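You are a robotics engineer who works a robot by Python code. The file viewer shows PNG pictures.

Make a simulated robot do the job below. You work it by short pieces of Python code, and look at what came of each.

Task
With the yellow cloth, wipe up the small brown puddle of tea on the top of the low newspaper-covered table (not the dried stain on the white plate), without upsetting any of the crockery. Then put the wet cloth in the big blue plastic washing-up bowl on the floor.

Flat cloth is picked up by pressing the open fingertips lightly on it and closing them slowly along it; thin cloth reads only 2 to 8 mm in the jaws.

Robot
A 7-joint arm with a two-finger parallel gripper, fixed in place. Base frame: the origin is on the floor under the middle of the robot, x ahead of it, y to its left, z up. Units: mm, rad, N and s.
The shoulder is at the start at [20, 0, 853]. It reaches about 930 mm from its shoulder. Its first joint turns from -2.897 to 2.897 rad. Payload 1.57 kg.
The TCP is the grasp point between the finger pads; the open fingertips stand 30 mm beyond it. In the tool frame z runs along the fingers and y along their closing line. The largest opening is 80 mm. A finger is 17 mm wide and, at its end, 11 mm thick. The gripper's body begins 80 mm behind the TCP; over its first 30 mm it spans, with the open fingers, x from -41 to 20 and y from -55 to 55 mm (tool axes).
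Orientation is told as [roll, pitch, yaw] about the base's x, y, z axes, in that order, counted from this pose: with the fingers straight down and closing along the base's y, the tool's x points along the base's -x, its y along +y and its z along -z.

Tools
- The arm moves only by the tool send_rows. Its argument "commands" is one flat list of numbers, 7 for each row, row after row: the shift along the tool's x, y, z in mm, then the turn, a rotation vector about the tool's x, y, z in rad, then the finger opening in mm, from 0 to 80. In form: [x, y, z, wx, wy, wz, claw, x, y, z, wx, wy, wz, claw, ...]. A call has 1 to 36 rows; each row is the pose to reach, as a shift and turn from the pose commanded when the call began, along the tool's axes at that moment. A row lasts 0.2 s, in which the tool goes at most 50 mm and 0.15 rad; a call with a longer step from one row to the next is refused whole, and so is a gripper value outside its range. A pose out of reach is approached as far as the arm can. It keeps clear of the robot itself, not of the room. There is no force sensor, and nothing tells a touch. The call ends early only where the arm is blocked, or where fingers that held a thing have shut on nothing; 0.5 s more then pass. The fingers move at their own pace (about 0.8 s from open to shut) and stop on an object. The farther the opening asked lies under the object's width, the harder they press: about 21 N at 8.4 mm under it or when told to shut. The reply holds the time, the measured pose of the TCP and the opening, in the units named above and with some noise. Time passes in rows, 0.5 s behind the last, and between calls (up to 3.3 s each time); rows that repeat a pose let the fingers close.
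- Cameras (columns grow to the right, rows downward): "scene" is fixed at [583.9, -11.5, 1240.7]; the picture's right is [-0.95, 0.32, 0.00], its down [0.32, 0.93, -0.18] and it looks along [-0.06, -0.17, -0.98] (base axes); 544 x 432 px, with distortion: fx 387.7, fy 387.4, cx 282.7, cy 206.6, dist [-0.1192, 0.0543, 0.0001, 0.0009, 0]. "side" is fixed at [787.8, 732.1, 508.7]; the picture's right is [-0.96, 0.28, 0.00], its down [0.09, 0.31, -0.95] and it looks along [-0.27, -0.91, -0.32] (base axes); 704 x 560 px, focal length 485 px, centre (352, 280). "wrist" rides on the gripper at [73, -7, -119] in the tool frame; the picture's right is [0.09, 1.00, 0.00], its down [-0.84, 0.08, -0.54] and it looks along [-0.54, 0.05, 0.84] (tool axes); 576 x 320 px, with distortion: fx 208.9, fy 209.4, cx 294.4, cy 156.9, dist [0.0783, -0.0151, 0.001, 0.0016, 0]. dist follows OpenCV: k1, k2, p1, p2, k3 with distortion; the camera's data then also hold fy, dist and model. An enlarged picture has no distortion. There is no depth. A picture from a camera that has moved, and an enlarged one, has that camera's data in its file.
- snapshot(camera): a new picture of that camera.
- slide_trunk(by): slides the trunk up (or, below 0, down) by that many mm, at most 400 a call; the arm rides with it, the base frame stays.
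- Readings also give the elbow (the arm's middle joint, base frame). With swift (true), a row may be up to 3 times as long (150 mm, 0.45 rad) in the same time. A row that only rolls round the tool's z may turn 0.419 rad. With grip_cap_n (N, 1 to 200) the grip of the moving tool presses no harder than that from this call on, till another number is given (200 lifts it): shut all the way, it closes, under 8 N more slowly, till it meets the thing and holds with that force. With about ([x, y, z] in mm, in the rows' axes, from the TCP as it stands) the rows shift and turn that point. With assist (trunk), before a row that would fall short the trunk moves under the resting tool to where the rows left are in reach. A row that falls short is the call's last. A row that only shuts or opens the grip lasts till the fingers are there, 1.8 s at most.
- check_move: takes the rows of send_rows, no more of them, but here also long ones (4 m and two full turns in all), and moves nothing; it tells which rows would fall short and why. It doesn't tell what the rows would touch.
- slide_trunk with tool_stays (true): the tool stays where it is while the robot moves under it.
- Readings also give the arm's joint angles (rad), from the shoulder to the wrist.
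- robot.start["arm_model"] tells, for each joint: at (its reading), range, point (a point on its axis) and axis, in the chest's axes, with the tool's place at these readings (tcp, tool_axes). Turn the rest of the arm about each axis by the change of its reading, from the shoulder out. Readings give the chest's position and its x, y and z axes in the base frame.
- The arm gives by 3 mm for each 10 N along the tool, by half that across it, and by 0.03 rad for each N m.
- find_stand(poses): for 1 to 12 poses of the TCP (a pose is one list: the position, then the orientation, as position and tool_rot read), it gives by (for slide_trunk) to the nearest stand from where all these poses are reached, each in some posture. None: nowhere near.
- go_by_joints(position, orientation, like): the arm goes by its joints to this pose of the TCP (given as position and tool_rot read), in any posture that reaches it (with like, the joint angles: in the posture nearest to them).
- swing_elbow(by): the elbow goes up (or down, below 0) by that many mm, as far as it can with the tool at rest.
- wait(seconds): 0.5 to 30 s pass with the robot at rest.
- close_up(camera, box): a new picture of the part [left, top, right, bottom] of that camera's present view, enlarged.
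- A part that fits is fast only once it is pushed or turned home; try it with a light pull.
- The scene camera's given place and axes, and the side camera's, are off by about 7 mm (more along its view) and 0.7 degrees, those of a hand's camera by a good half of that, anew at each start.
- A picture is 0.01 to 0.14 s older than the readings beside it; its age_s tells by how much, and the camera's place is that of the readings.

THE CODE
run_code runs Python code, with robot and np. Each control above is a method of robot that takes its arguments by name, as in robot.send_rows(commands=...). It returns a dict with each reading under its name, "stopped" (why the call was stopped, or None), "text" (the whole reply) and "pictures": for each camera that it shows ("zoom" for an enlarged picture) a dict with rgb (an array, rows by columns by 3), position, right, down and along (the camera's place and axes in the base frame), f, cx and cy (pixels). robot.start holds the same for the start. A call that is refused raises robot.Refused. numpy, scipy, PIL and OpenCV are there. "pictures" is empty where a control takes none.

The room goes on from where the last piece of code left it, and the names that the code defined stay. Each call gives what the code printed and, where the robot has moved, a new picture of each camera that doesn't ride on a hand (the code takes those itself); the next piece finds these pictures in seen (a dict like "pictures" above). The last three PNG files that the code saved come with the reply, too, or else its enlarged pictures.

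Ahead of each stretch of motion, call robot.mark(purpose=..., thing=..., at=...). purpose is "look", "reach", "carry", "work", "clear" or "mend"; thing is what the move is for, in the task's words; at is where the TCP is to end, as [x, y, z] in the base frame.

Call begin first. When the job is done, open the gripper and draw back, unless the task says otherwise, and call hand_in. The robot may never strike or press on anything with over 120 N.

Request:
begin()

```text
The code runs in /workdir/runs/start0.
t: 0.0
position: [215.4, -325.7, 593.1]
tool_rot: [0.0, 0.0, -0.001]
grip_width: 80.0
joint angles: [1.161, 0.618, 0.15, 2.192, -0.258, 0.347, -0.792]
elbow: [118.5, -214.6, 1127.6]
trunk travel left (down, up): [-33.0, 447.0]
chest position: [-0.7, -0.4, 854.3]
chest axes: [[1.0, 0.0, 0.0], [0.0, 1.0, 0.0], [0.0, 0.0, 1.0]]
at 0 s; pictures: scene, side
```

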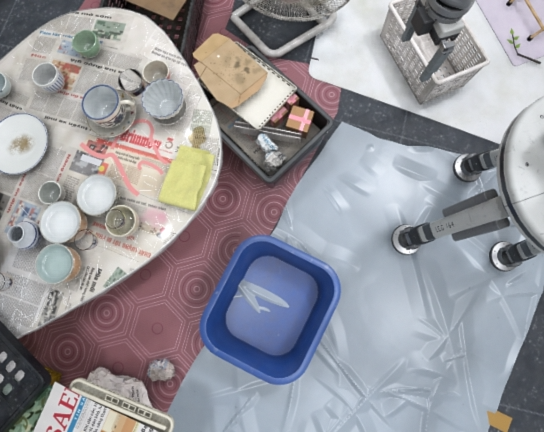

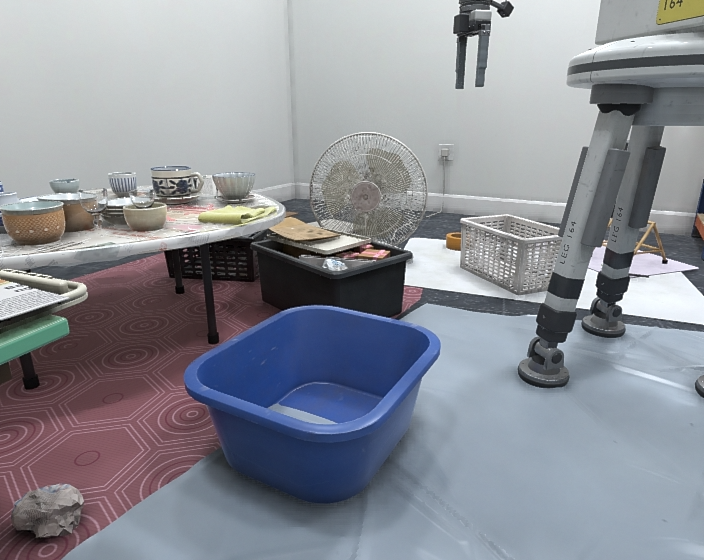

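```python
from PIL import Image
import cv2
print(robot.start.keys())
print(robot.start['arm_model'])
for k,v in robot.start['pictures'].items():
    print(k,{a:b for a,b in v.items() if a!='rgb'})
z1=robot.close_up(camera='scene',box=[130,100,250,220])
z2=robot.close_up(camera='side',box=[170,160,300,250])
for z in (z1,z2):
    print(z['text']); print({a:(b if a!='rgb' else b.shape) for a,b in z['pictures']['zoom'].items()})
```

```text
dict_keys(['stopped', 'text', 't', 'position', 'tool_rot', 'grip_width', 'joint angles', 'elbow', 'trunk travel left (down, up)', 'chest position', 'chest axes', 'pictures', 'arm_model'])
{'at': [1.15977, 0.61837, 0.15062, 2.19213, -0.25848, 0.34715, -0.79308], 'range': [[-2.86234, 2.86234], [-1.46608, 2.05949], [-2.56563, 2.56563], [0.03491, 2.56563], [-2.86234, 2.86234], [-2.00713, 2.00713], [-3.00197, 3.00197]], 'point': [[20.0, 0.0, -140.0], [20.0, 0.0, 0.0], [45.0, -57.4, 88.0], [119.1, -214.5, 273.7], [160.7, -269.2, 182.7], [215.8, -325.2, -34.7], [215.9, -325.2, -104.7]], 'axis': [[0.0, 0.0, -1.0], [0.9167, 0.3995, 0.0], [0.2316, -0.5314, 0.8148], [0.8575, 0.5071, 0.087], [0.2387, -0.2424, -0.9403], [0.7125, 0.7017, 0.0], [0.0, 0.0, -1.0]], 'slides': [False, False, False, False, False, False, False], 'tcp': [215.9, -325.2, -259.7], 'tool_axes': [[-1.0, -0.0001, 0.0], [-0.0001, 1.0, 0.0], [0.0, 0.0, -1.0]]}
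scene {'position': array([ 583.9,  -11.5, 1240.7]), 'right': array([-0.9472,  0.3207,  0.    ]), 'down': array([ 0.3156,  0.932 , -0.1783]), 'along': array([-0.0572, -0.1689, -0.984 ]), 'f': 387.7, 'cx': 282.7, 'cy': 206.6, 'fy': 387.4, 'dist': array([-1.192e-01,  5.430e-02,  1.000e-04,  9.000e-04,  0.000e+00]), 'model': 'radial', 'age_s': 0.087}
wrist {'position': array([ 142.4, -331.4,  713.2]), 'right': array([-9.150e-02,  9.958e-01,  1.000e-04]), 'down': array([0.8374, 0.0768, 0.5412]), 'along': array([ 0.5389,  0.0496, -0.8409]), 'f': 208.9, 'cx': 294.4, 'cy': 156.9, 'fy': 209.4, 'dist': array([ 0.0783, -0.0151,  0.001 ,  0.0016,  0.    ]), 'model': 'radial', 'age_s': 0.031}
side {'position': array([787.8, 732.1, 508.7]), 'right': array([-0.9585,  0.2849,  0.    ]), 'down': array([ 0.0918,  0.3087, -0.9467]), 'along': array([-0.2698, -0.9075, -0.322 ]), 'f': 485.0, 'cx': 352.0, 'cy': 280.0, 'age_s': 0.079}
3.53 times; it has an f, cx and cy of its own
{'position': array([ 583.9,  -11.5, 1240.7]), 'right': array([-0.9472,  0.3207,  0.    ]), 'down': array([ 0.3156,  0.932 , -0.1783]), 'along': array([-0.0572, -0.1689, -0.984 ]), 'f': 1368.8, 'cx': 606.8, 'cy': 386.8, 'age_s': 0.087, 'rgb': (435, 544, 3)}
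5.42 times; it has an f, cx and cy of its own
{'position': array([787.8, 732.1, 508.7]), 'right': array([-0.9585,  0.2849,  0.    ]), 'down': array([ 0.0918,  0.3087, -0.9467]), 'along': array([-0.2698, -0.9075, -0.322 ]), 'f': 2626.5, 'cx': 985.6, 'cy': 686.2, 'age_s': 0.079, 'rgb': (560, 704, 3)}
at 0 s; pictures: 002_zoom.png, 003_zoom.png
```

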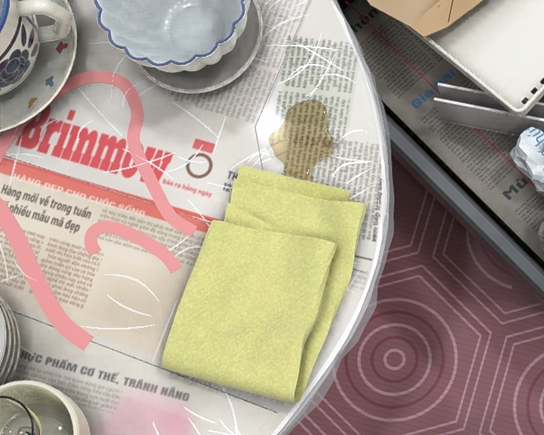

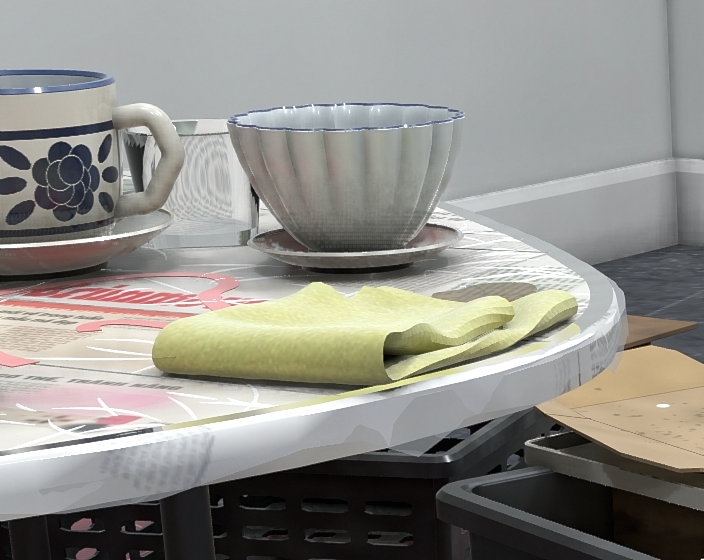

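```python
def ray(p,u,v):
    x=(u-p['cx'])/p['f']; y=(v-p['cy'])/p.get('fy',p['f'])
    if 'dist' in p and p['dist'] is not None:
        K=np.array([[p['f'],0,p['cx']],[0,p.get('fy',p['f']),p['cy']],[0,0,1]])
        x,y=cv2.undistortPoints(np.array([[[u,v]]],float),K,np.array(p['dist']))[0,0]
    d=np.array(p['right'])*x+np.array(p['down'])*y+np.array(p['along'])
    return np.array(p['position'],float),d/np.linalg.norm(d)
def onz(p,u,v,z):
    o,d=ray(p,u,v); return o+d*(z-o[2])/d[2]
def tri(*obs):
    A=np.zeros((3,3));b=np.zeros(3);R=[]
    for p,u,v in obs:
        o,d=ray(p,u,v);M=np.eye(3)-np.outer(d,d);A+=M;b+=M@o;R.append((o,M))
    X=np.linalg.solve(A,b)
    return X,[np.linalg.norm(M@(X-o)) for o,M in R]
def proj(p,X):
    d=np.array(X,float)-p['position']
    c=np.array([d@p['right'],d@p['down'],d@p['along']])
    K=np.array([[p['f'],0,p['cx']],[0,p.get('fy',p['f']),p['cy']],[0,0,1]])
    return cv2.projectPoints(c[None],np.zeros(3),np.zeros(3),K,np.array(p.get('dist',np.zeros(5)),float))[0][0,0]
np.set_printoptions(precision=1,suppress=True)
A=z1['pictures']['zoom'];B=z2['pictures']['zoom']
for n,a,b in [('fold right',(297,400),(386,362)),('fold left',(163,362),(154,356)),('top corner R',(336,240),(506,298)),('low corner R',(364,204),(574,296)),('top corner L',(212,221),(317,283)),('low corner L',(240,167),(366,287)),('puddle',(303,135),(487,292))]:
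    print(n,tri((A,*a),(B,*b)))
z3=robot.close_up(camera='scene',box=[160,110,230,180])['pictures']['zoom']
z4=robot.close_up(camera='side',box=[190,180,300,240])['pictures']['zoom']
z5=robot.close_up(camera='scene',box=[0,0,272,300])['pictures']['zoom']
```

```text
fold right (array([ 731.5, -229.6,  314.1]), [np.float64(3.0188744781906642), np.float64(3.018874478190751)])
fold left (array([ 812.5, -286.1,  310.1]), [np.float64(3.032317944425984), np.float64(3.0323179444262545)])
top corner R (array([ 674.8, -329.5,  316.6]), [np.float64(1.4062662477210806), np.float64(1.4062662477212609)])
low corner R (array([ 646.9, -349.3,  312.7]), [np.float64(3.4335543581814933), np.float64(3.433554358181779)])
top corner L (array([ 749.4, -368.7,  320.4]), [np.float64(4.440382708512619), np.float64(4.440382708512665)])
low corner L (array([ 724.8, -405.1,  310.7]), [np.float64(1.1705725730827201), np.float64(1.170572573082571)])
puddle (array([ 674.7, -416.1,  304.2]), [np.float64(2.701600362659488), np.float64(2.7016003626596494)])
at 0 s; pictures: 004_zoom.png, 005_zoom.png, 006_zoom.png
```

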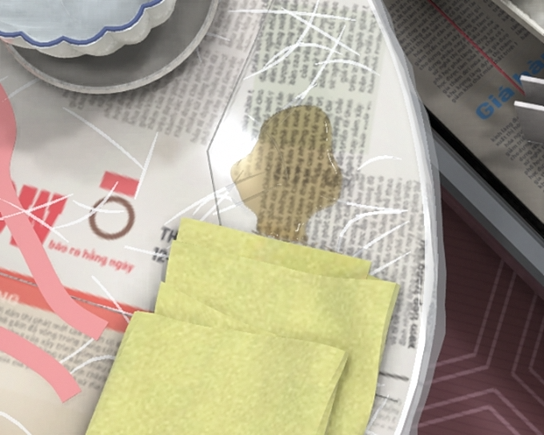

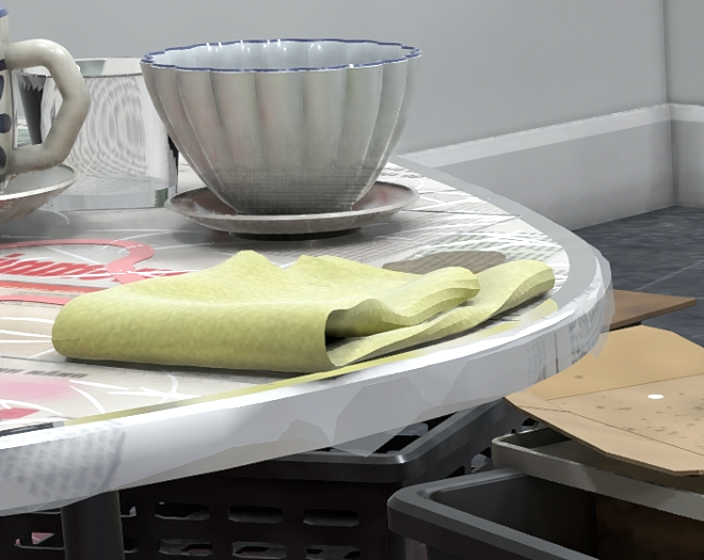

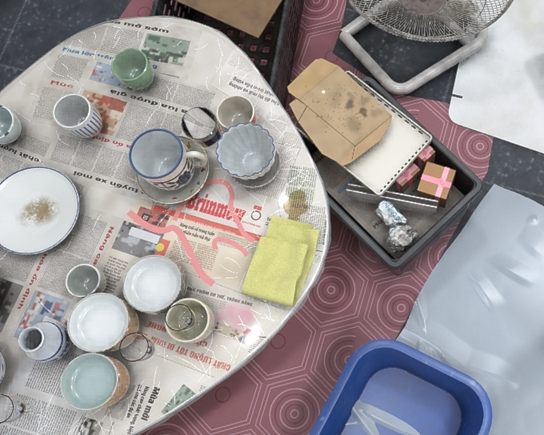

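```python
g1=robot.close_up(camera='side',box=[420,0,540,100])['pictures']['zoom']
g2=robot.close_up(camera='scene',box=[380,0,490,95])['pictures']['zoom']
w=robot.snapshot(camera='wrist')['pictures']['wrist']
Image.fromarray(g1['rgb']).save('g1.png');Image.fromarray(g2['rgb']).save('g2.png')
Image.fromarray(w['rgb']).resize((1152,640),Image.LANCZOS).save('w.png')
```

```text
at 0 s; pictures: g1.png, g2.png, w.png
```

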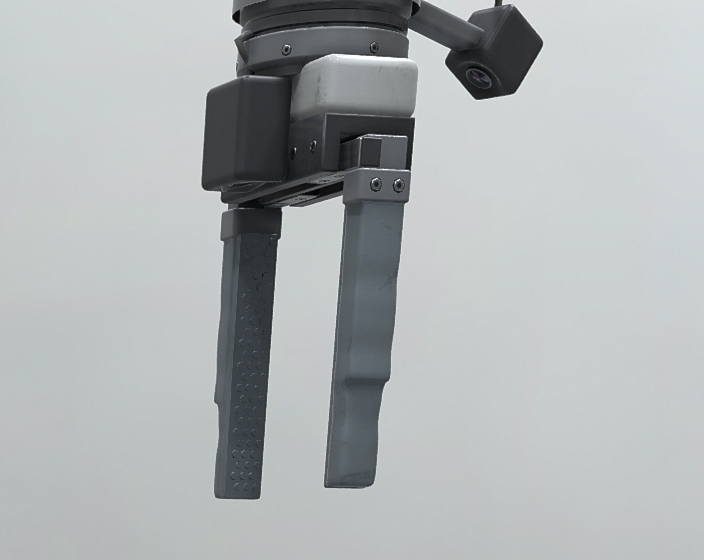

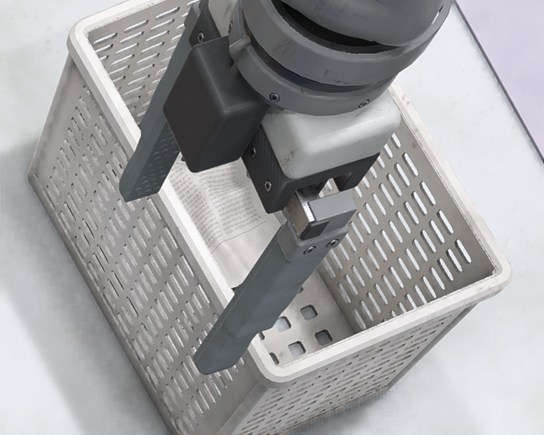

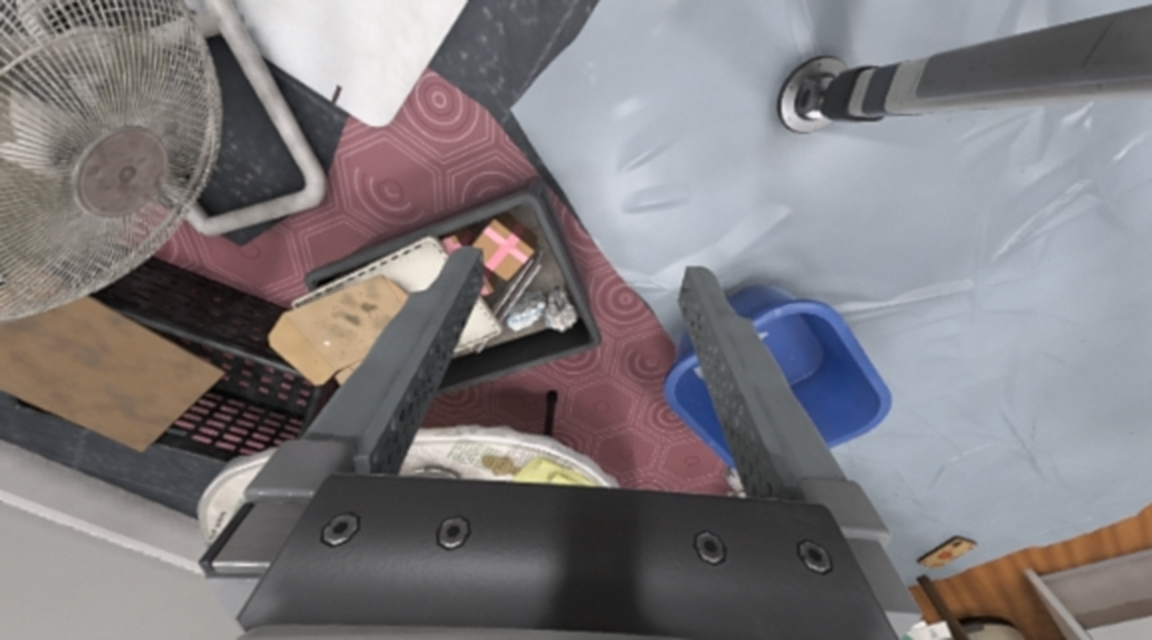

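```python
from scipy.spatial.transform import Rotation as Rot, Slerp
R0=np.diag([-1.,1,-1])
def Rof(rpy): return Rot.from_euler('xyz',rpy).as_matrix()@R0
def rpyof(R): return Rot.from_matrix(R@R0.T).as_euler('xyz')
P=np.array(robot.start['position']);R=Rof(robot.start['tool_rot'])
for t in [(-8.5,-40,30),(8.5,-40,30),(-8.5,40,30),(8.5,40,30),(-8.5,51,30),(8.5,51,30)]:
    X=P+R@np.array(t);print(t,X,proj(g1,X),proj(g2,X),2*proj(w,X))
S=robot.start['pictures']['scene'];D=robot.start['pictures']['side']
for z in (150,170,190):
  print(z,'bowl scene',[onz(S,*q,z) for q in [(252,238),(338,275),(290,382),(203,338),(270,310)]])
  print(z,'bowl side',[onz(D,*q,z) for q in [(305,306),(438,340),(335,436),(186,378)]])
for name,pos in [('cloth',(730,-315,303)),('puddle',(675,-420,303)),('beyond',(665,-450,303))]:
    for tilt in (20,30,35,40,45,50,55):
        yaw=np.arctan2(pos[1],pos[0]-20)
        rpy=[0,-np.radians(tilt),yaw];Rr=Rof(rpy)
        tcp=np.array(pos)-Rr[:,2]*30+[0,0,6]
        r=robot.find_stand(poses=[list(map(float,tcp))+list(map(float,rpy))])
        print(name,tilt,tcp,r['text'])
```

```text
(-8.5, -40, 30) [ 223.9 -365.7  563.1] [182.2 506.1] [102.7 210.6] [485.1 274.7]
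(8.5, -40, 30) [ 206.9 -365.7  563.1] [219.  506.6] [136.7 200. ] [483.1 234.7]
(-8.5, 40, 30) [ 223.9 -285.7  563.1] [278.1 496.6] [167.8 361.5] [681.4 290.8]
(8.5, 40, 30) [ 206.9 -285.7  563.1] [316.9 497.2] [202.4 350.5] [690.9 252.7]
(-8.5, 51, 30) [ 224.  -274.7  563.1] [292.3 495.2] [177.  382.7] [708.  292.9]
(8.5, 51, 30) [ 207.  -274.7  563.1] [331.5 495.9] [211.7 371.6] [719.  254.9]
150 bowl scene [array([ 631.5, -141.1,  150. ]), array([436.8,  34.2, 150. ]), array([656.5, 263.7, 150. ]), array([845. ,  78.1, 150. ]), array([646.4,  63.9, 150. ])]
150 bowl side [array([ 622.3, -151.8,  150. ]), array([437.9,  63.3, 150. ]), array([669.5, 263.7, 150. ]), array([841.5,  73.4, 150. ])]
170 bowl scene [array([ 630.6, -138.8,  170. ]), array([439.5,  33.4, 170. ]), array([655.2, 258.6, 170. ]), array([840.2,  76.5, 170. ]), array([645.2,  62.5, 170. ])]
170 bowl side [array([ 631.5, -102.5,  170. ]), array([457.4, 100.5, 170. ]), array([676.1, 289.8, 170. ]), array([838.5, 110.1, 170. ])]
190 bowl scene [array([ 629.7, -136.4,  190. ]), array([442.2,  32.6, 190. ]), array([653.8, 253.6, 190. ]), array([835.5,  74.8, 190. ]), array([644.1,  61.2, 190. ])]
190 bowl side [array([640.7, -53.3, 190. ]), array([476.9, 137.8, 190. ]), array([682.7, 315.9, 190. ]), array([835.5, 146.8, 190. ])]
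cloth 20 [ 720.6 -310.8  337.2] by: None
cloth 30 [ 716.3 -308.9  335. ] by: None
cloth 35 [ 714.3 -308.   333.6] by: None
cloth 40 [ 712.4 -307.2  332. ] by: None
cloth 45 [ 710.6 -306.4  330.2] by: None
cloth 50 [ 709.  -305.7  328.3] by: None
cloth 55 [ 707.5 -305.   326.2] by: None
puddle 20 [ 666.4 -414.5  337.2] by: None
puddle 30 [ 662.4 -411.9  335. ] by: None
puddle 35 [ 660.5 -410.7  333.6] by: None
puddle 40 [ 658.8 -409.6  332. ] by: None
puddle 45 [ 657.1 -408.5  330.2] by: None
puddle 50 [ 655.7 -407.6  328.3] by: None
puddle 55 [ 654.3 -406.7  326.2] by: None
beyond 20 [ 656.6 -444.1  337.2] by: None
beyond 30 [ 652.7 -441.4  335. ] by: None
beyond 35 [ 650.9 -440.2  333.6] by: None
beyond 40 [ 649.2 -439.   332. ] by: None
beyond 45 [ 647.6 -437.9  330.2] by: None
beyond 50 [ 646.2 -436.9  328.3] by: None
beyond 55 [ 644.8 -435.9  326.2] by: None
at 0 s; pictures: scene, side
```

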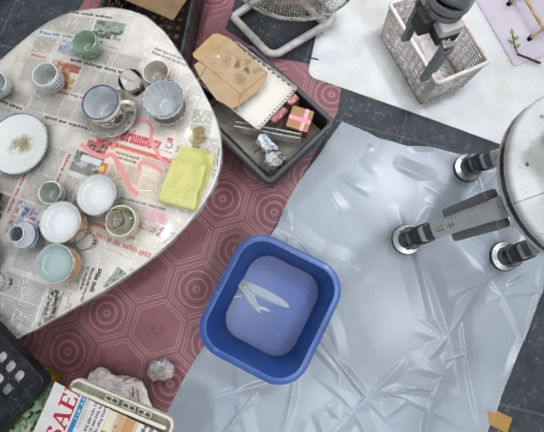

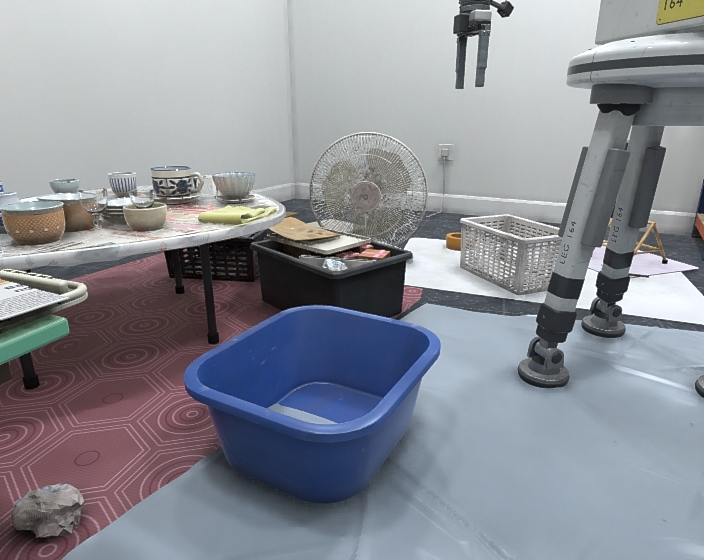

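```python
def rel(P0,R0_,P1,R1,g):
    return list(map(float,R0_.T@(np.array(P1)-P0)))+list(map(float,Rot.from_matrix(R0_.T@R1).as_rotvec()))+[float(g)]
for name,pos in [('cloth',(730,-315,303)),('clothnear',(695,-295,303)),('corner',(660,-345,303)),('puddle',(675,-420,303)),('bowl',(620,60,200))]:
    for tilt in (30,40,50,58):
        yaw=np.arctan2(pos[1],pos[0]-20)
        rpy=[0,-np.radians(tilt),yaw];Rr=Rof(rpy)
        tcp=np.array(pos)-Rr[:,2]*30+[0,0,6]
        r=robot.check_move(commands=rel(P,R,tcp,Rr,80))
        r2=robot.find_stand(poses=[list(map(float,tcp))+list(map(float,rpy))])
        wr=tcp-225*Rr[:,2]
        print(name,tilt,tcp,'wrist dist',np.linalg.norm(wr-[19.3,0,854]).round(),np.linalg.norm(wr-[19.3,0,821]).round(),r['text'],r2['text'])
```

```text
cloth 30 [ 716.3 -308.9  335. ] wrist dist 726.0 712.0 would fall short: row 1 (row 1: the arm is stretched; short by 27.0 mm and 0.035 rad; no clear posture reaches the last pose from here; with assist the robot looks for a place from which the rows are in reach) by: None
cloth 40 [ 712.4 -307.2  332. ] wrist dist 706.0 690.0 every row is in reach by: None
cloth 50 [ 709.  -305.7  328.3] wrist dist 696.0 678.0 every row is in reach by: None
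cloth 58 [ 706.7 -304.7  324.9] wrist dist 695.0 676.0 every row is in reach by: None
clothnear 30 [ 681.3 -289.   335. ] wrist dist 691.0 676.0 every row is in reach by: None
clothnear 40 [ 677.3 -287.3  332. ] wrist dist 672.0 655.0 every row is in reach by: None
clothnear 50 [ 673.9 -285.8  328.3] wrist dist 663.0 644.0 every row is in reach by: 0.0
clothnear 58 [ 671.7 -284.8  324.9] wrist dist 663.0 643.0 every row is in reach by: 0.0
corner 30 [ 646.8 -337.9  335. ] wrist dist 682.0 667.0 every row is in reach by: None
corner 40 [ 643.  -335.8  332. ] wrist dist 663.0 647.0 every row is in reach by: 0.0
corner 50 [ 639.8 -334.1  328.3] wrist dist 655.0 636.0 every row is in reach by: 0.0
corner 58 [ 637.6 -332.9  324.9] wrist dist 655.0 635.0 every row is in reach by: 0.0
puddle 30 [ 662.4 -411.9  335. ] wrist dist 727.0 713.0 would fall short: row 1 (row 1: the arm is stretched; short by 28.0 mm and 0.035 rad; no clear posture reaches the last pose from here; with assist the robot looks for a place from which the rows are in reach) by: None
puddle 40 [ 658.8 -409.6  332. ] wrist dist 707.0 692.0 would fall short: row 1 (row 1: the arm is stretched; short by 3.0 mm and 0.0 rad; no clear posture reaches the last pose from here; with assist the robot looks for a place from which the rows are in reach) by: None
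puddle 50 [ 655.7 -407.6  328.3] wrist dist 697.0 679.0 every row is in reach by: None
puddle 58 [ 653.6 -406.3  324.9] wrist dist 696.0 677.0 every row is in reach by: None
bowl 30 [605.1  58.5 232. ] wrist dist 640.0 618.0 every row is in reach by: 0.0
bowl 40 [600.8  58.1 229. ] wrist dist 631.0 608.0 every row is in reach by: 0.0
bowl 50 [597.1  57.7 225.3] wrist dist 633.0 608.0 every row is in reach by: 0.0
bowl 58 [594.7  57.5 221.9] wrist dist 643.0 617.0 every row is in reach by: 0.0
at 0 s; pictures: scene, side
```

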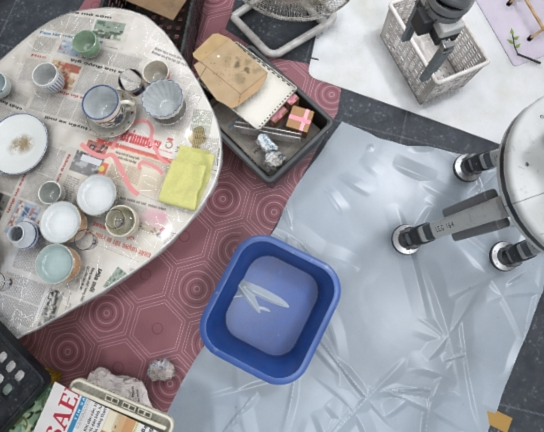

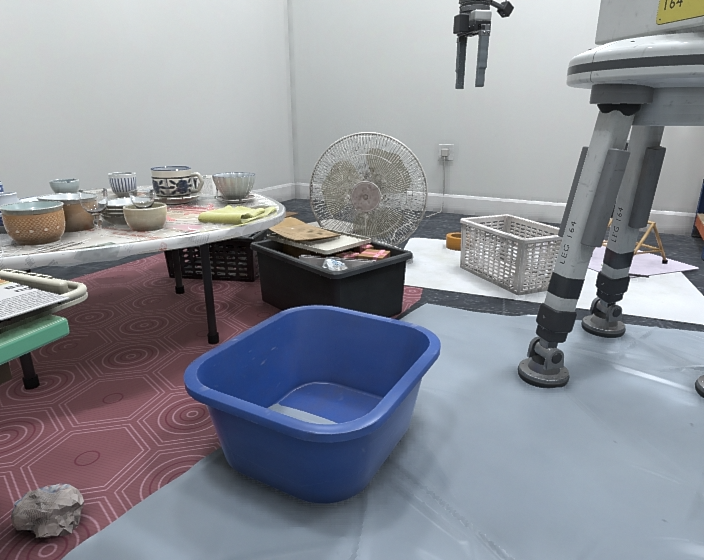

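```python
def projN(p,X):
    d=X-np.array(p['position']);c=np.stack([d@p['right'],d@p['down'],d@p['along']],-1)
    x=c[...,0]/c[...,2];y=c[...,1]/c[...,2]
    if 'dist' in p:
        k1,k2,p1,p2,k3=p['dist'];r2=x*x+y*y;f=1+k1*r2+k2*r2*r2+k3*r2**3
        x,y=x*f+2*p1*x*y+p2*(r2+2*x*x),y*f+p1*(r2+2*y*y)+2*p2*x*y
    return np.stack([x*p['f']+p['cx'],y*p.get('fy',p['f'])+p['cy']],-1)
def top(p,z,x0=600,x1=880,y0=-580,y1=-200,s=2.5,grid=20):
    xs=x1-np.arange(int((x1-x0)*s))/s;ys=y0+np.arange(int((y1-y0)*s))/s
    X,Y=np.meshgrid(xs,ys);uv=projN(p,np.stack([X,Y,np.full_like(X,z)],-1)).astype(np.float32)
    im=cv2.remap(p['rgb'],uv[...,0],uv[...,1],cv2.INTER_CUBIC)
    if grid:
        o=im.copy()
        for x in range(x0,x1,grid):
            u=int((x1-x)*s);cv2.line(o,(u,0),(u,im.shape[0]),(0,0,255),1)
        for y in range(y0,y1,grid):
            v=int((y-y0)*s);cv2.line(o,(0,v),(im.shape[1],v),(0,0,255),1)
        im=cv2.addWeighted(im,.75,o,.25,0)
        for x in range(x0,x1,grid): cv2.putText(im,str(x),(int((x1-x)*s)-12,12),0,.4,(255,0,0),1)
        for y in range(y0,y1,grid): cv2.putText(im,str(y),(0,int((y-y0)*s)+4),0,.4,(255,0,0),1)
    return im
zz=robot.close_up(camera='scene',box=[110,75,250,215])['pictures']['zoom']
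Image.fromarray(top(zz,303)).save('top.png')
c1=robot.close_up(camera='scene',box=[155,140,225,212])['pictures']['zoom']
Image.fromarray(c1['rgb']).resize((1088,870),Image.LANCZOS).save('c1.png')
Image.fromarray(z4['rgb'][200:420,20:620]).resize((1200,440),Image.LANCZOS).save('c2.png')
```

```text
at 0 s; pictures: top.png, c1.png, c2.png
```

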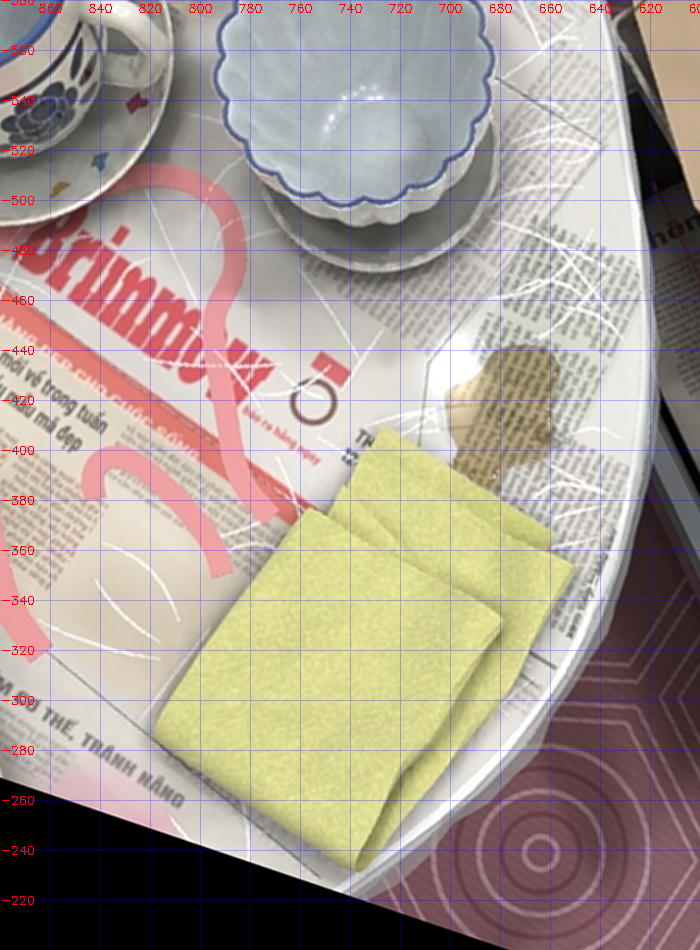

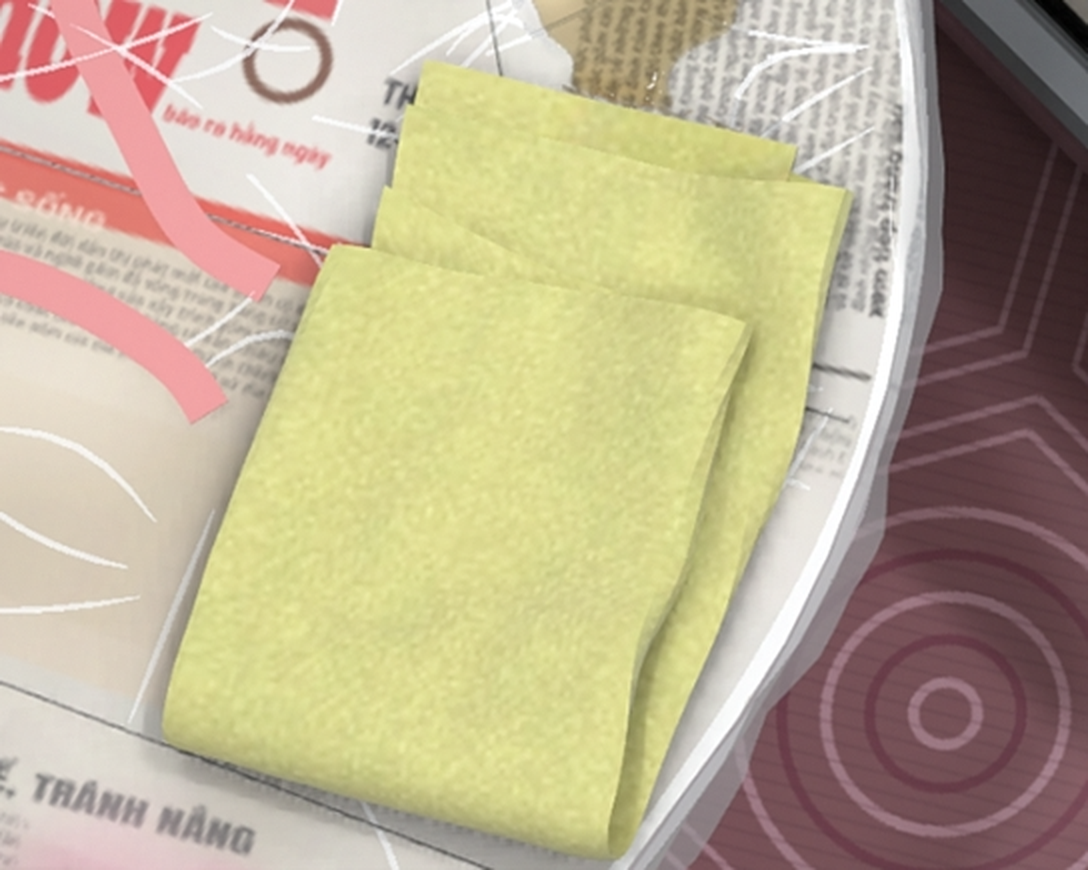

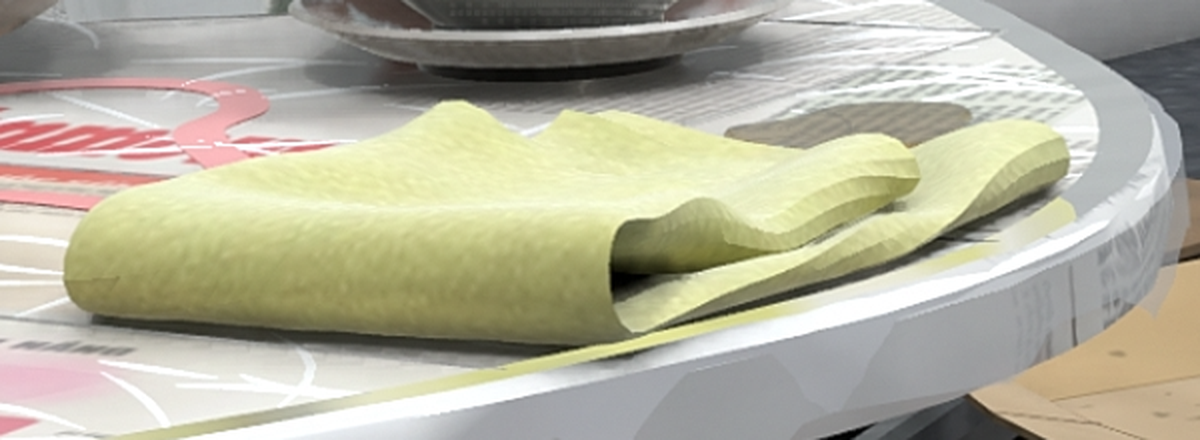

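```python
def Rty(tilt,yaw): return Rof([0,-np.radians(tilt),np.radians(yaw)])
TIP=np.array([8.5,0,30.])   # lowest edge of the tilted fingertips
def tcp_for(tip,Rr): return np.array(tip,float)-Rr@TIP
def state(r):
    Pm=np.array(r['position']);Rm=Rof(r['tool_rot'])
    print('stopped',r['stopped'],'| tcp',Pm,'rot',r['tool_rot'],'grip',r['grip_width'],'| tip',Pm+Rm@TIP,'cmd tip',CP+CR@TIP,'| joints',r['joint angles'],'chest',r['chest position'])
    return Pm,Rm
def send(poses,check=False,**kw):
    global CP,CR
    rows=sum([rel(CP,CR,p,r,g) for p,r,g in poses],[])
    if check: return robot.check_move(commands=rows)['text']
    r=robot.send_rows(commands=rows,**kw)
    CP,CR=np.array(poses[-1][0],float),poses[-1][1]
    if r['stopped']: print(r['text'])
    state(r);return r
def line(P1,R1,g,n,P0=None,Ra=None,ease=True):
    P0=CP if P0 is None else P0;Ra=CR if Ra is None else Ra
    sl=Slerp([0,1],Rot.from_matrix([Ra,R1]));out=[]
    for i in range(1,n+1):
        t=i/n
        if ease:t=.5-.5*np.cos(np.pi*t)
        out.append((P0+(np.array(P1)-P0)*t,sl(min(t,1)).as_matrix(),g))
    return out
RG=Rty(45,-30);H=tcp_for((722,-329,350),RG)
robot.mark(purpose='reach',thing='yellow cloth',at=[float(v) for v in H])
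r=robot.slide_trunk(by=-33);print(r['text'])
CP=np.array(r['position']);CR=Rof([0,0,0])
path=line(H,RG,80,18)
t=send(path,check=True);print(t)
if t.startswith('every'):
    r=send(path)
    rh=r
    w1=robot.snapshot(camera='wrist')['pictures']['wrist']
    a1=robot.close_up(camera='scene',box=[140,110,250,220])['pictures']['zoom']
    b1=robot.close_up(camera='side',box=[180,140,310,250])['pictures']['zoom']
    Image.fromarray(w1['rgb']).resize((1152,640),Image.LANCZOS).save('w.png')
    Image.fromarray(a1['rgb']).resize((1088,870),Image.LANCZOS).save('a.png')
    Image.fromarray(b1['rgb']).resize((1408,1120),Image.LANCZOS).save('b.png')
```

```text
t: 1.1
position: [216.4, -325.4, 560.9]
tool_rot: [0.0, 0.0, -0.001]
grip_width: 80.0
joint angles: [1.159, 0.616, 0.15, 2.192, -0.257, 0.347, -0.794]
elbow: [119.5, -213.5, 1095.2]
trunk travel left (down, up): [0.0, 480.0]
chest position: [1.1, 0.2, 820.3]
chest axes: [[1.0, 0.0, 0.0], [0.0, 1.0, 0.0], [0.0, 0.0, 1.0]]
every row is in reach
stopped None | tcp [ 709.5 -322.1  376.9] rot [-0.002, -0.788, -0.524] grip 80.0 | tip [ 722.7 -329.8  349.7] cmd tip [ 722. -329.  350.] | joints [0.361, 1.6, -0.113, 0.859, 0.396, -0.099, -0.197] chest [1.1, 0.2, 820.3]
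at 5 s; pictures: scene, side, w.png, a.png, b.png
```

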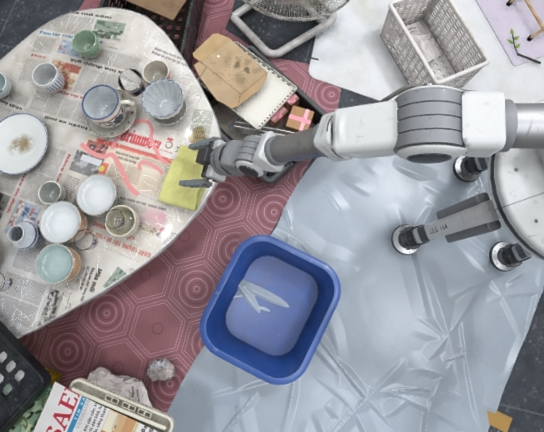

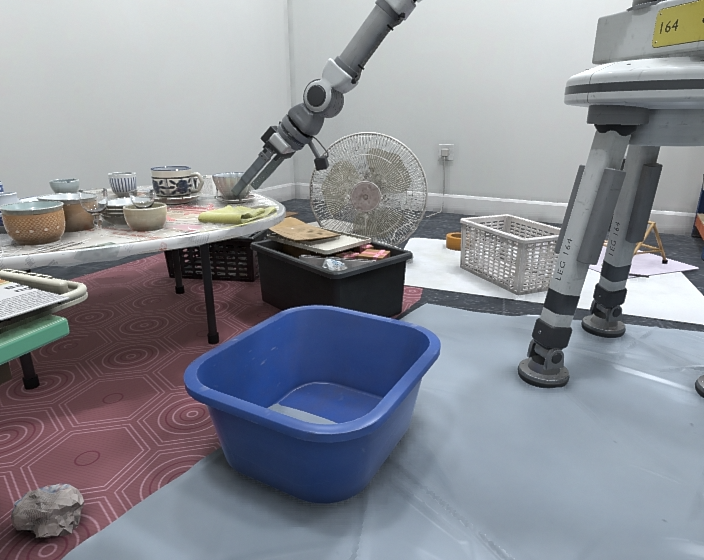

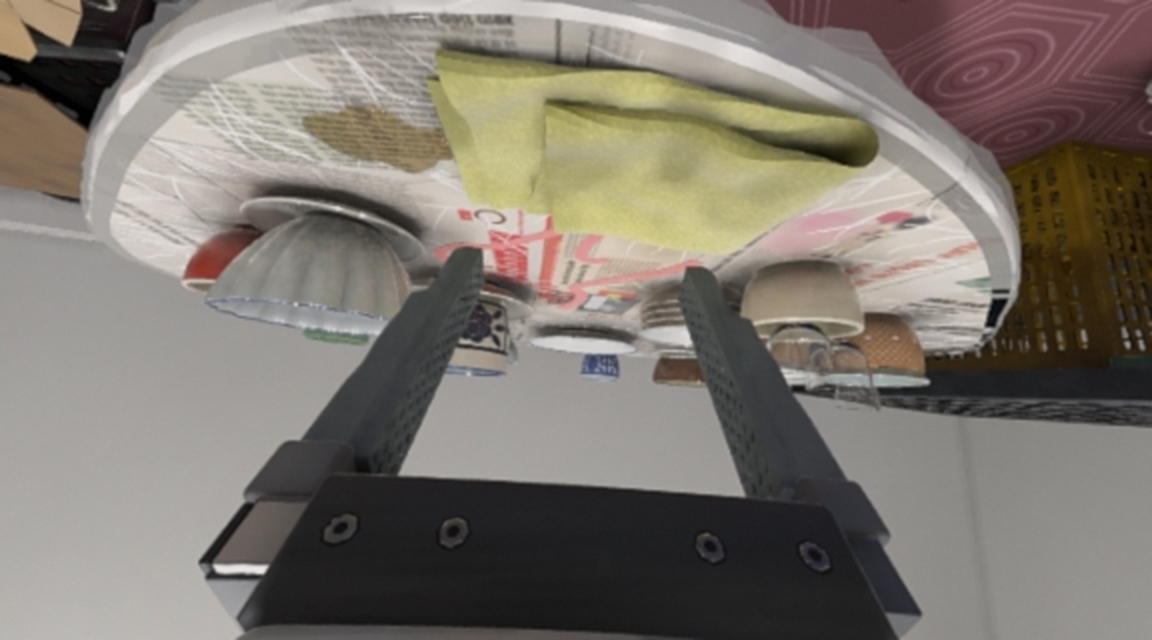

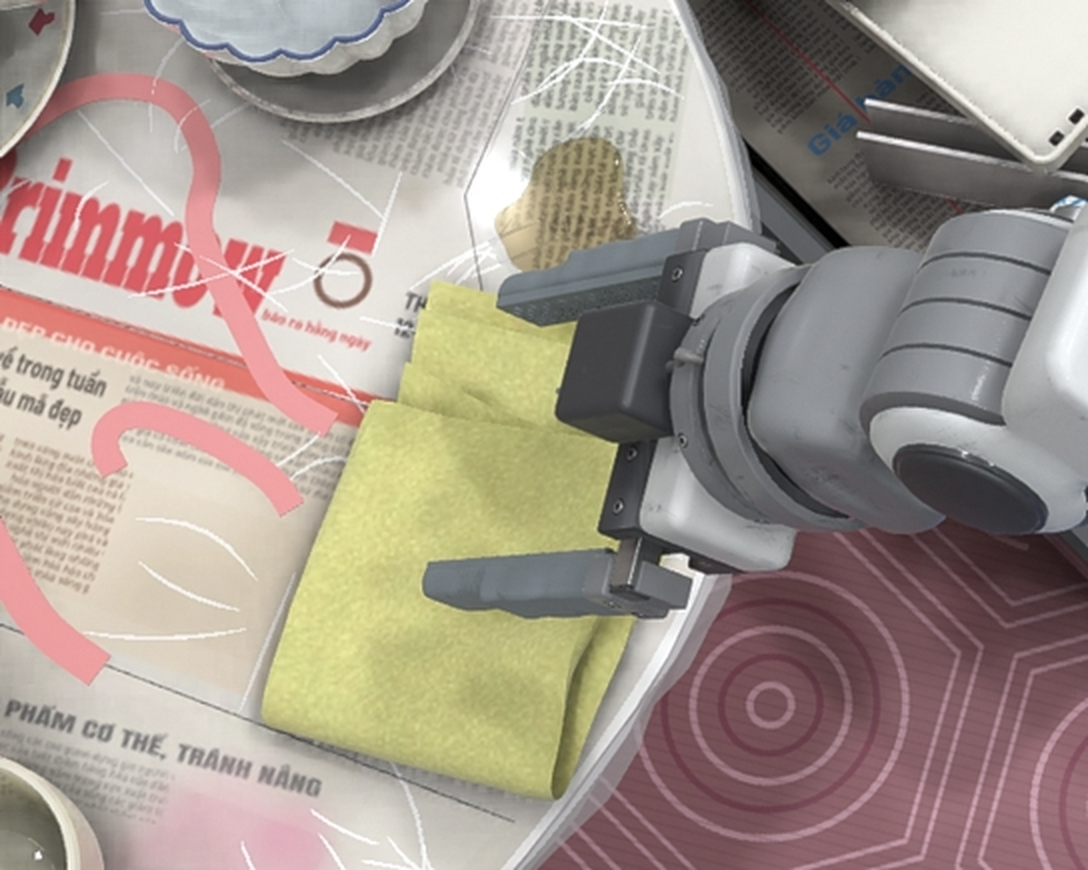

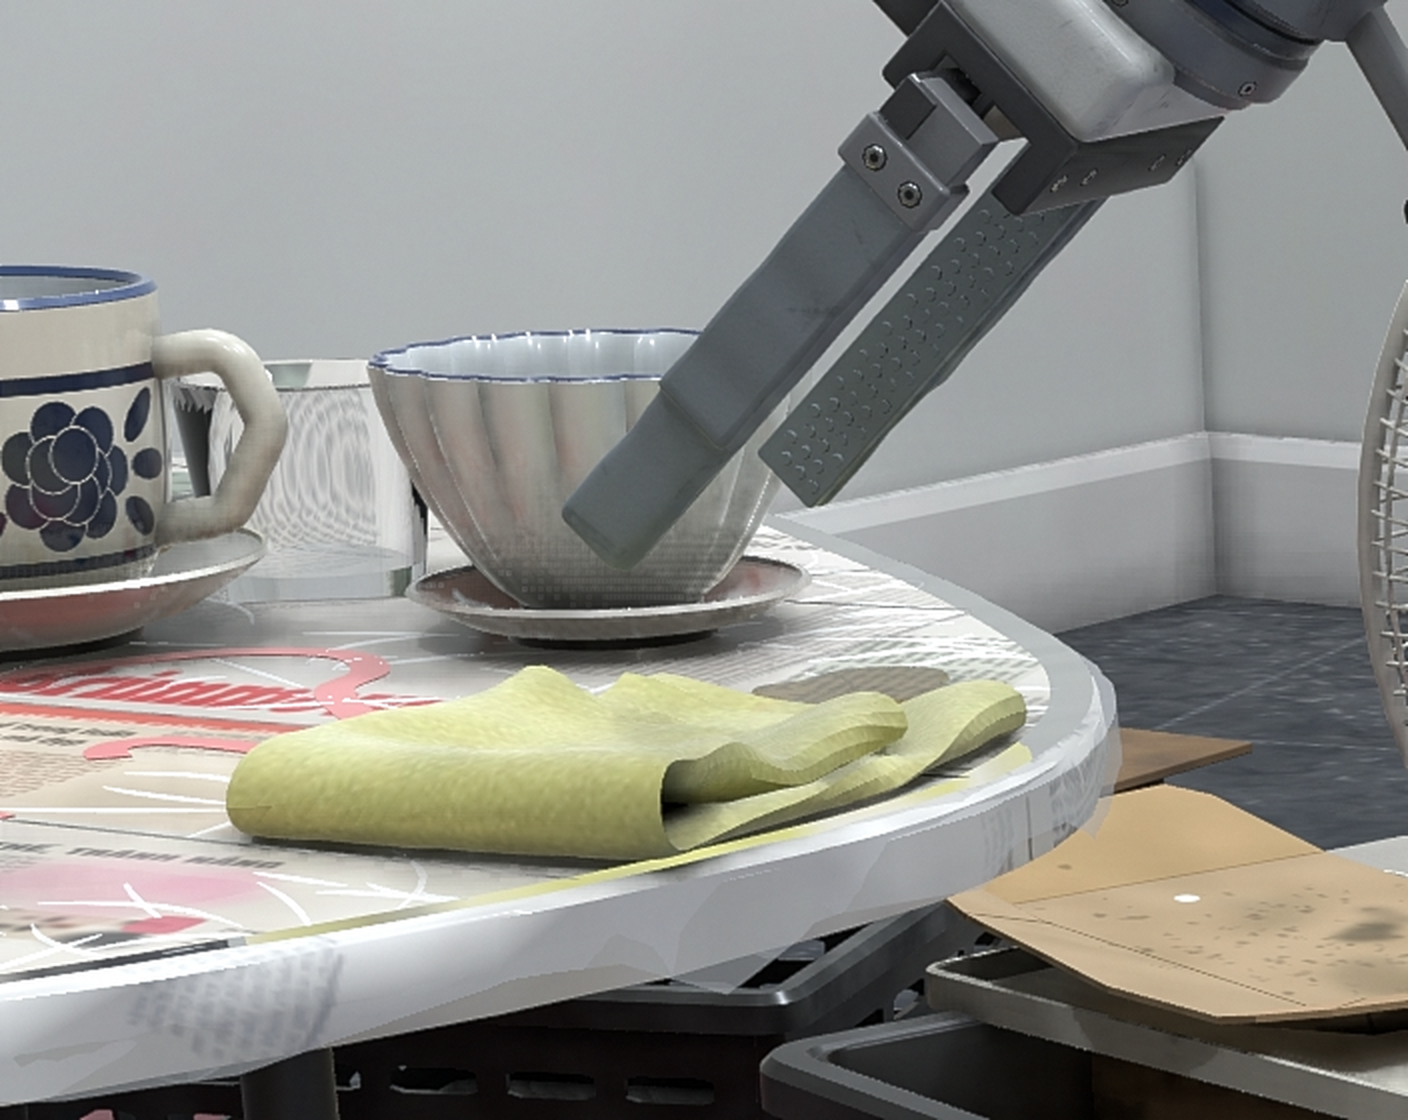

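```python
from scipy.optimize import least_squares
Ph=(np.array(rh['position'])+CP)/2;Rh=Rof(rh['tool_rot'])
Ps=np.array([215.3,-325.6,593.8]);Rs=Rof([0,0,0])
def corr(p,x):
    q=dict(p);M=Rot.from_rotvec(x[3:]).as_matrix()
    q['position']=np.array(p['position'])+x[:3]
    for k in('right','down','along'):q[k]=M@np.array(p[k])
    return q
obsS=[(a1,Ph+Rh@[-8.5,-40,30],(497/2,305/2)),(a1,Ph+Rh@[8.5,-40,30],(539/2,326/2)),(a1,Ph+Rh@[-8.5,40,30],(428/2,563/2)),
      (g2,Ps+Rs@[-8.5,-40,30],(125,201)),(g2,Ps+Rs@[8.5,-40,30],(158,192)),(g2,Ps+Rs@[-8.5,40,30],(193,355))]
obsD=[(b1,Ph+Rh@[-8.5,-40,30],(758/2,455/2)),(b1,Ph+Rh@[8.5,-40,30],(812/2,508/2)),(b1,Ph+Rh@[-8.5,49,30],(562/2,514/2)),(b1,Ph+Rh@[8.5,49,30],(618/2,570/2)),
      (g1,Ps+Rs@[-8.5,-40,30],(222,499)),(g1,Ps+Rs@[8.5,-40,30],(259,498)),(g1,Ps+Rs@[-8.5,40,30],(324,487))]
def fit(obs):
    f=lambda x:np.concatenate([np.concatenate([(projN(corr(p,x),X)-uv)/1.5 for p,X,uv in obs]),x[:3]/6,x[3:]/.01])
    s=least_squares(f,np.zeros(6),x_scale=[1,1,1,.001,.001,.001]);print(s.x[:3],np.degrees(s.x[3:]),f(np.zeros(6))[:-6]*1.5,s.fun[:-6]*1.5);return s.x
xS=fit(obsS);xD=fit(obsD)
cS=lambda p:corr(p,xS);cD=lambda p:corr(p,xD)
for n,a,b in [('fold right',(297,400),(386,362)),('fold left',(163,362),(154,356)),('top corner R',(336,240),(512,305)),('low corner R',(364,204),(576,303)),('top corner L',(212,221),(317,283)),('low corner L',(240,167),(366,287)),('puddle',(303,135),(487,292))]:
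    print(n,tri((cS(A),*a),(cD(B),*b)))
for n,a,b,ww in [('pink end',(112,473),(102,757),None),('puddle left',(496,225),(752,692),(415,172)),('puddle far',(590,138),(890,666),(303,125)),('pink top',(125,74),(270,648),None),('low corner R',None,(1024,708),(438,52)),('top corner R',None,(905,715),(545,100))]:
    o=[]
    if a:o.append((cS(a1),a[0]/2,a[1]/2))
    o.append((cD(b1),b[0]/2,b[1]/2))
    if a:print(n,tri(*o))
    if ww: print(n,'wrist',tri(o[0],(w1,ww[0]/2,ww[1]/2)))
print('O',tri((cS(a1),343/2,280/2),(w1,489/2,216/2)))
for t in [(8.5,-40,30),(8.5,40,30)]: print(2*proj(w1,np.array(rh['position'])+Rh@t))
im=top(cS(zz),300)
for sgn in(-1,1):
    X=CP+CR@[8.5,45*sgn,30];cv2.circle(im,(int((880-X[0])*2.5),int((X[1]+580)*2.5)),12,(255,0,0),2)
Image.fromarray(im).save('top.png')
wz=robot.close_up(camera='wrist',box=[130,0,450,160])['pictures']['zoom']
Image.fromarray(wz['rgb'][::-1,::-1]).resize((1152,640),Image.LANCZOS).save('w.png')
```

```text
[ 3.5 -2.3 -1.1] [ 0.1 -0.4  0.1] [-17.9   6.5 -15.1   5.9 -15.5   2.  -21.7   8.8 -20.6   7.2 -24.3   5.8] [-1.9  1.8  0.8  1.2  0.6 -2.5  0.4  1.2  1.7 -0.6 -1.8 -0.9]
[ 7.2  1.4 -3.5] [-0.1 -0.1  0.5] [-41.9   3.7 -41.3   6.1 -42.6   4.2 -40.6   7.6 -39.4   5.3 -39.6   6.8
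 -45.3   7.7] [-1.3 -1.2 -0.9  1.1 -0.  -1.4  1.7  1.8  1.8 -1.   1.6  0.4 -2.9  0.4]
fold right (array([ 744.9, -231. ,  311.6]), [np.float64(0.26406752488061097), np.float64(0.26406752488083807)])
fold left (array([ 826.6, -287.5,  307.5]), [np.float64(0.16040795303642713), np.float64(0.1604079530365725)])
top corner R (array([ 687.6, -331.9,  311.4]), [np.float64(0.4805054948103217), np.float64(0.48050549481012605)])
low corner R (array([ 660.5, -352. ,  307.4]), [np.float64(0.6741709593766971), np.float64(0.6741709593770495)])
top corner L (array([ 763.6, -370.4,  318. ]), [np.float64(1.1637527744381122), np.float64(1.1637527744380955)])
low corner L (array([ 739.2, -406.8,  308.4]), [np.float64(2.2549759606394733), np.float64(2.2549759606396287)])
puddle (array([ 689.1, -417.9,  302. ]), [np.float64(0.7906195446815376), np.float64(0.7906195446816702)])
pink end (array([ 854.3, -381. ,  301.2]), [np.float64(0.22639383724629114), np.float64(0.22639383724649903)])
puddle left (array([ 712.9, -422.3,  300.7]), [np.float64(0.31110248765541565), np.float64(0.31110248765532517)])
puddle left wrist (array([ 711.5, -420.1,  306.5]), [np.float64(0.43331860911066605), np.float64(0.4333186091105802)])
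puddle far (array([ 677.1, -441.4,  301.4]), [np.float64(2.446043358710079), np.float64(2.446043358710197)])
puddle far wrist (array([ 673.7, -440.4,  303.7]), [np.float64(0.8051356637655673), np.float64(0.8051356637655311)])
pink top (array([ 817.7, -512.9,  300.7]), [np.float64(2.704155221497749), np.float64(2.7041552214979054)])
low corner R wrist (array([ 660.7, -353.6,  307.6]), [np.float64(1.7684055351650643), np.float64(1.7684055351653356)])
top corner R wrist (array([ 688. , -332.7,  310.4]), [np.float64(0.5338988741734525), np.float64(0.5338988741735994)])
O (array([ 764.2, -419.3,  304.5]), [np.float64(0.8920349696911165), np.float64(0.8920349696911538)])
[486.2 237.9]
[692.7 255.4]
at 5 s; pictures: top.png, w.png
```

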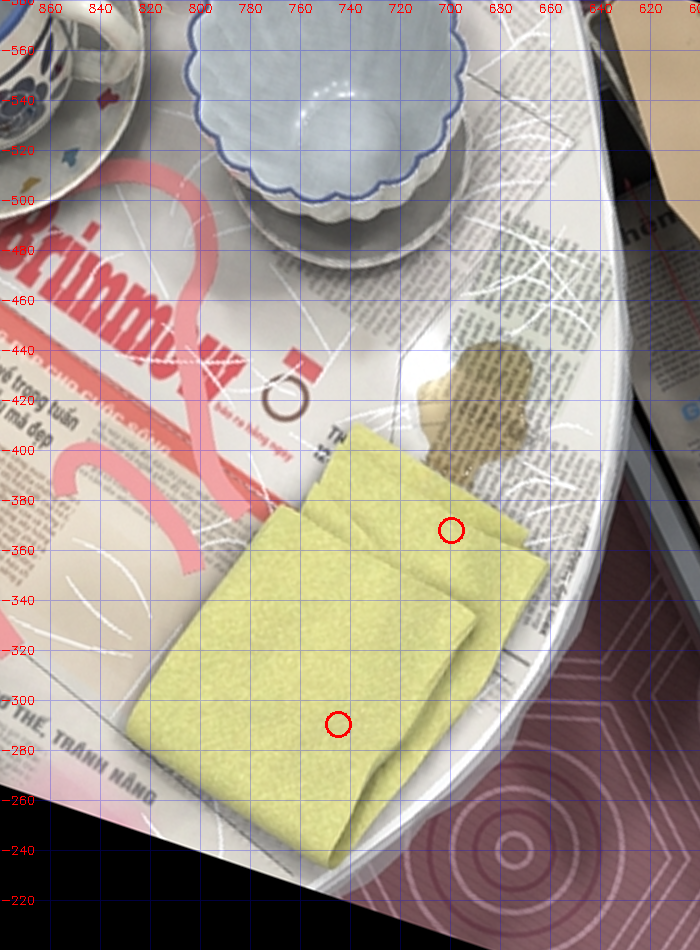

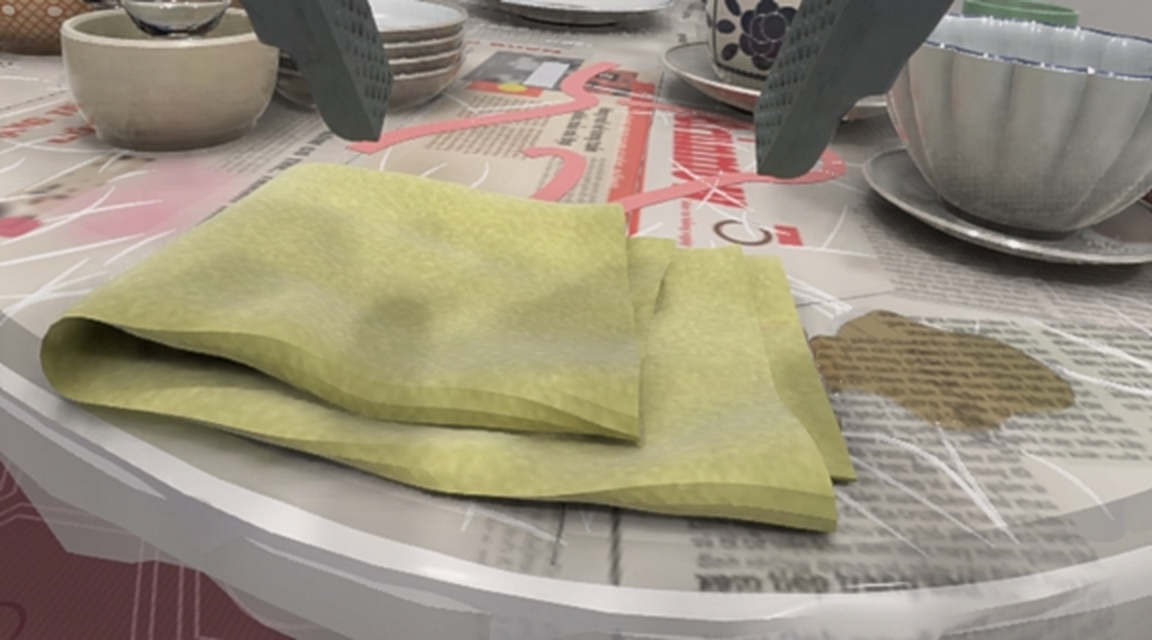

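```python
def look(sb=[140,105,250,215],db=[185,160,305,250],wb=[150,30,440,200]):
    global wz,az,bz
    wz=robot.close_up(camera='wrist',box=wb)['pictures']['zoom']
    az=robot.close_up(camera='scene',box=sb)['pictures']['zoom']
    bz=robot.close_up(camera='side',box=db)['pictures']['zoom']
    Image.fromarray(wz['rgb'][::-1,::-1]).resize((1152,640),Image.LANCZOS).save('w.png')
    Image.fromarray(az['rgb']).resize((1088,870),Image.LANCZOS).save('a.png')
    Image.fromarray(bz['rgb']).resize((1056,840),Image.LANCZOS).save('b.png')
RG=Rty(49,-30);G=tcp_for((728,-328,302.5),RG)
robot.mark(purpose='reach',thing='yellow cloth',at=[float(v) for v in G])
path=line(G,RG,80,8)
t=send(path,check=True);print(t)
if t.startswith('every'):
    r=send(path);look()
```

```text
every row is in reach
stopped None | tcp [ 712.2 -321.   329. ] rot [0.004, -0.855, -0.531] grip 80.0 | tip [ 727.  -329.5  302.9] cmd tip [ 728.  -328.   302.5] | joints [0.354, 1.791, -0.15, 0.637, 0.433, -0.133, -0.182] chest [1.0, 0.2, 820.3]
at 7 s; pictures: scene, side, w.png, a.png, b.png
```

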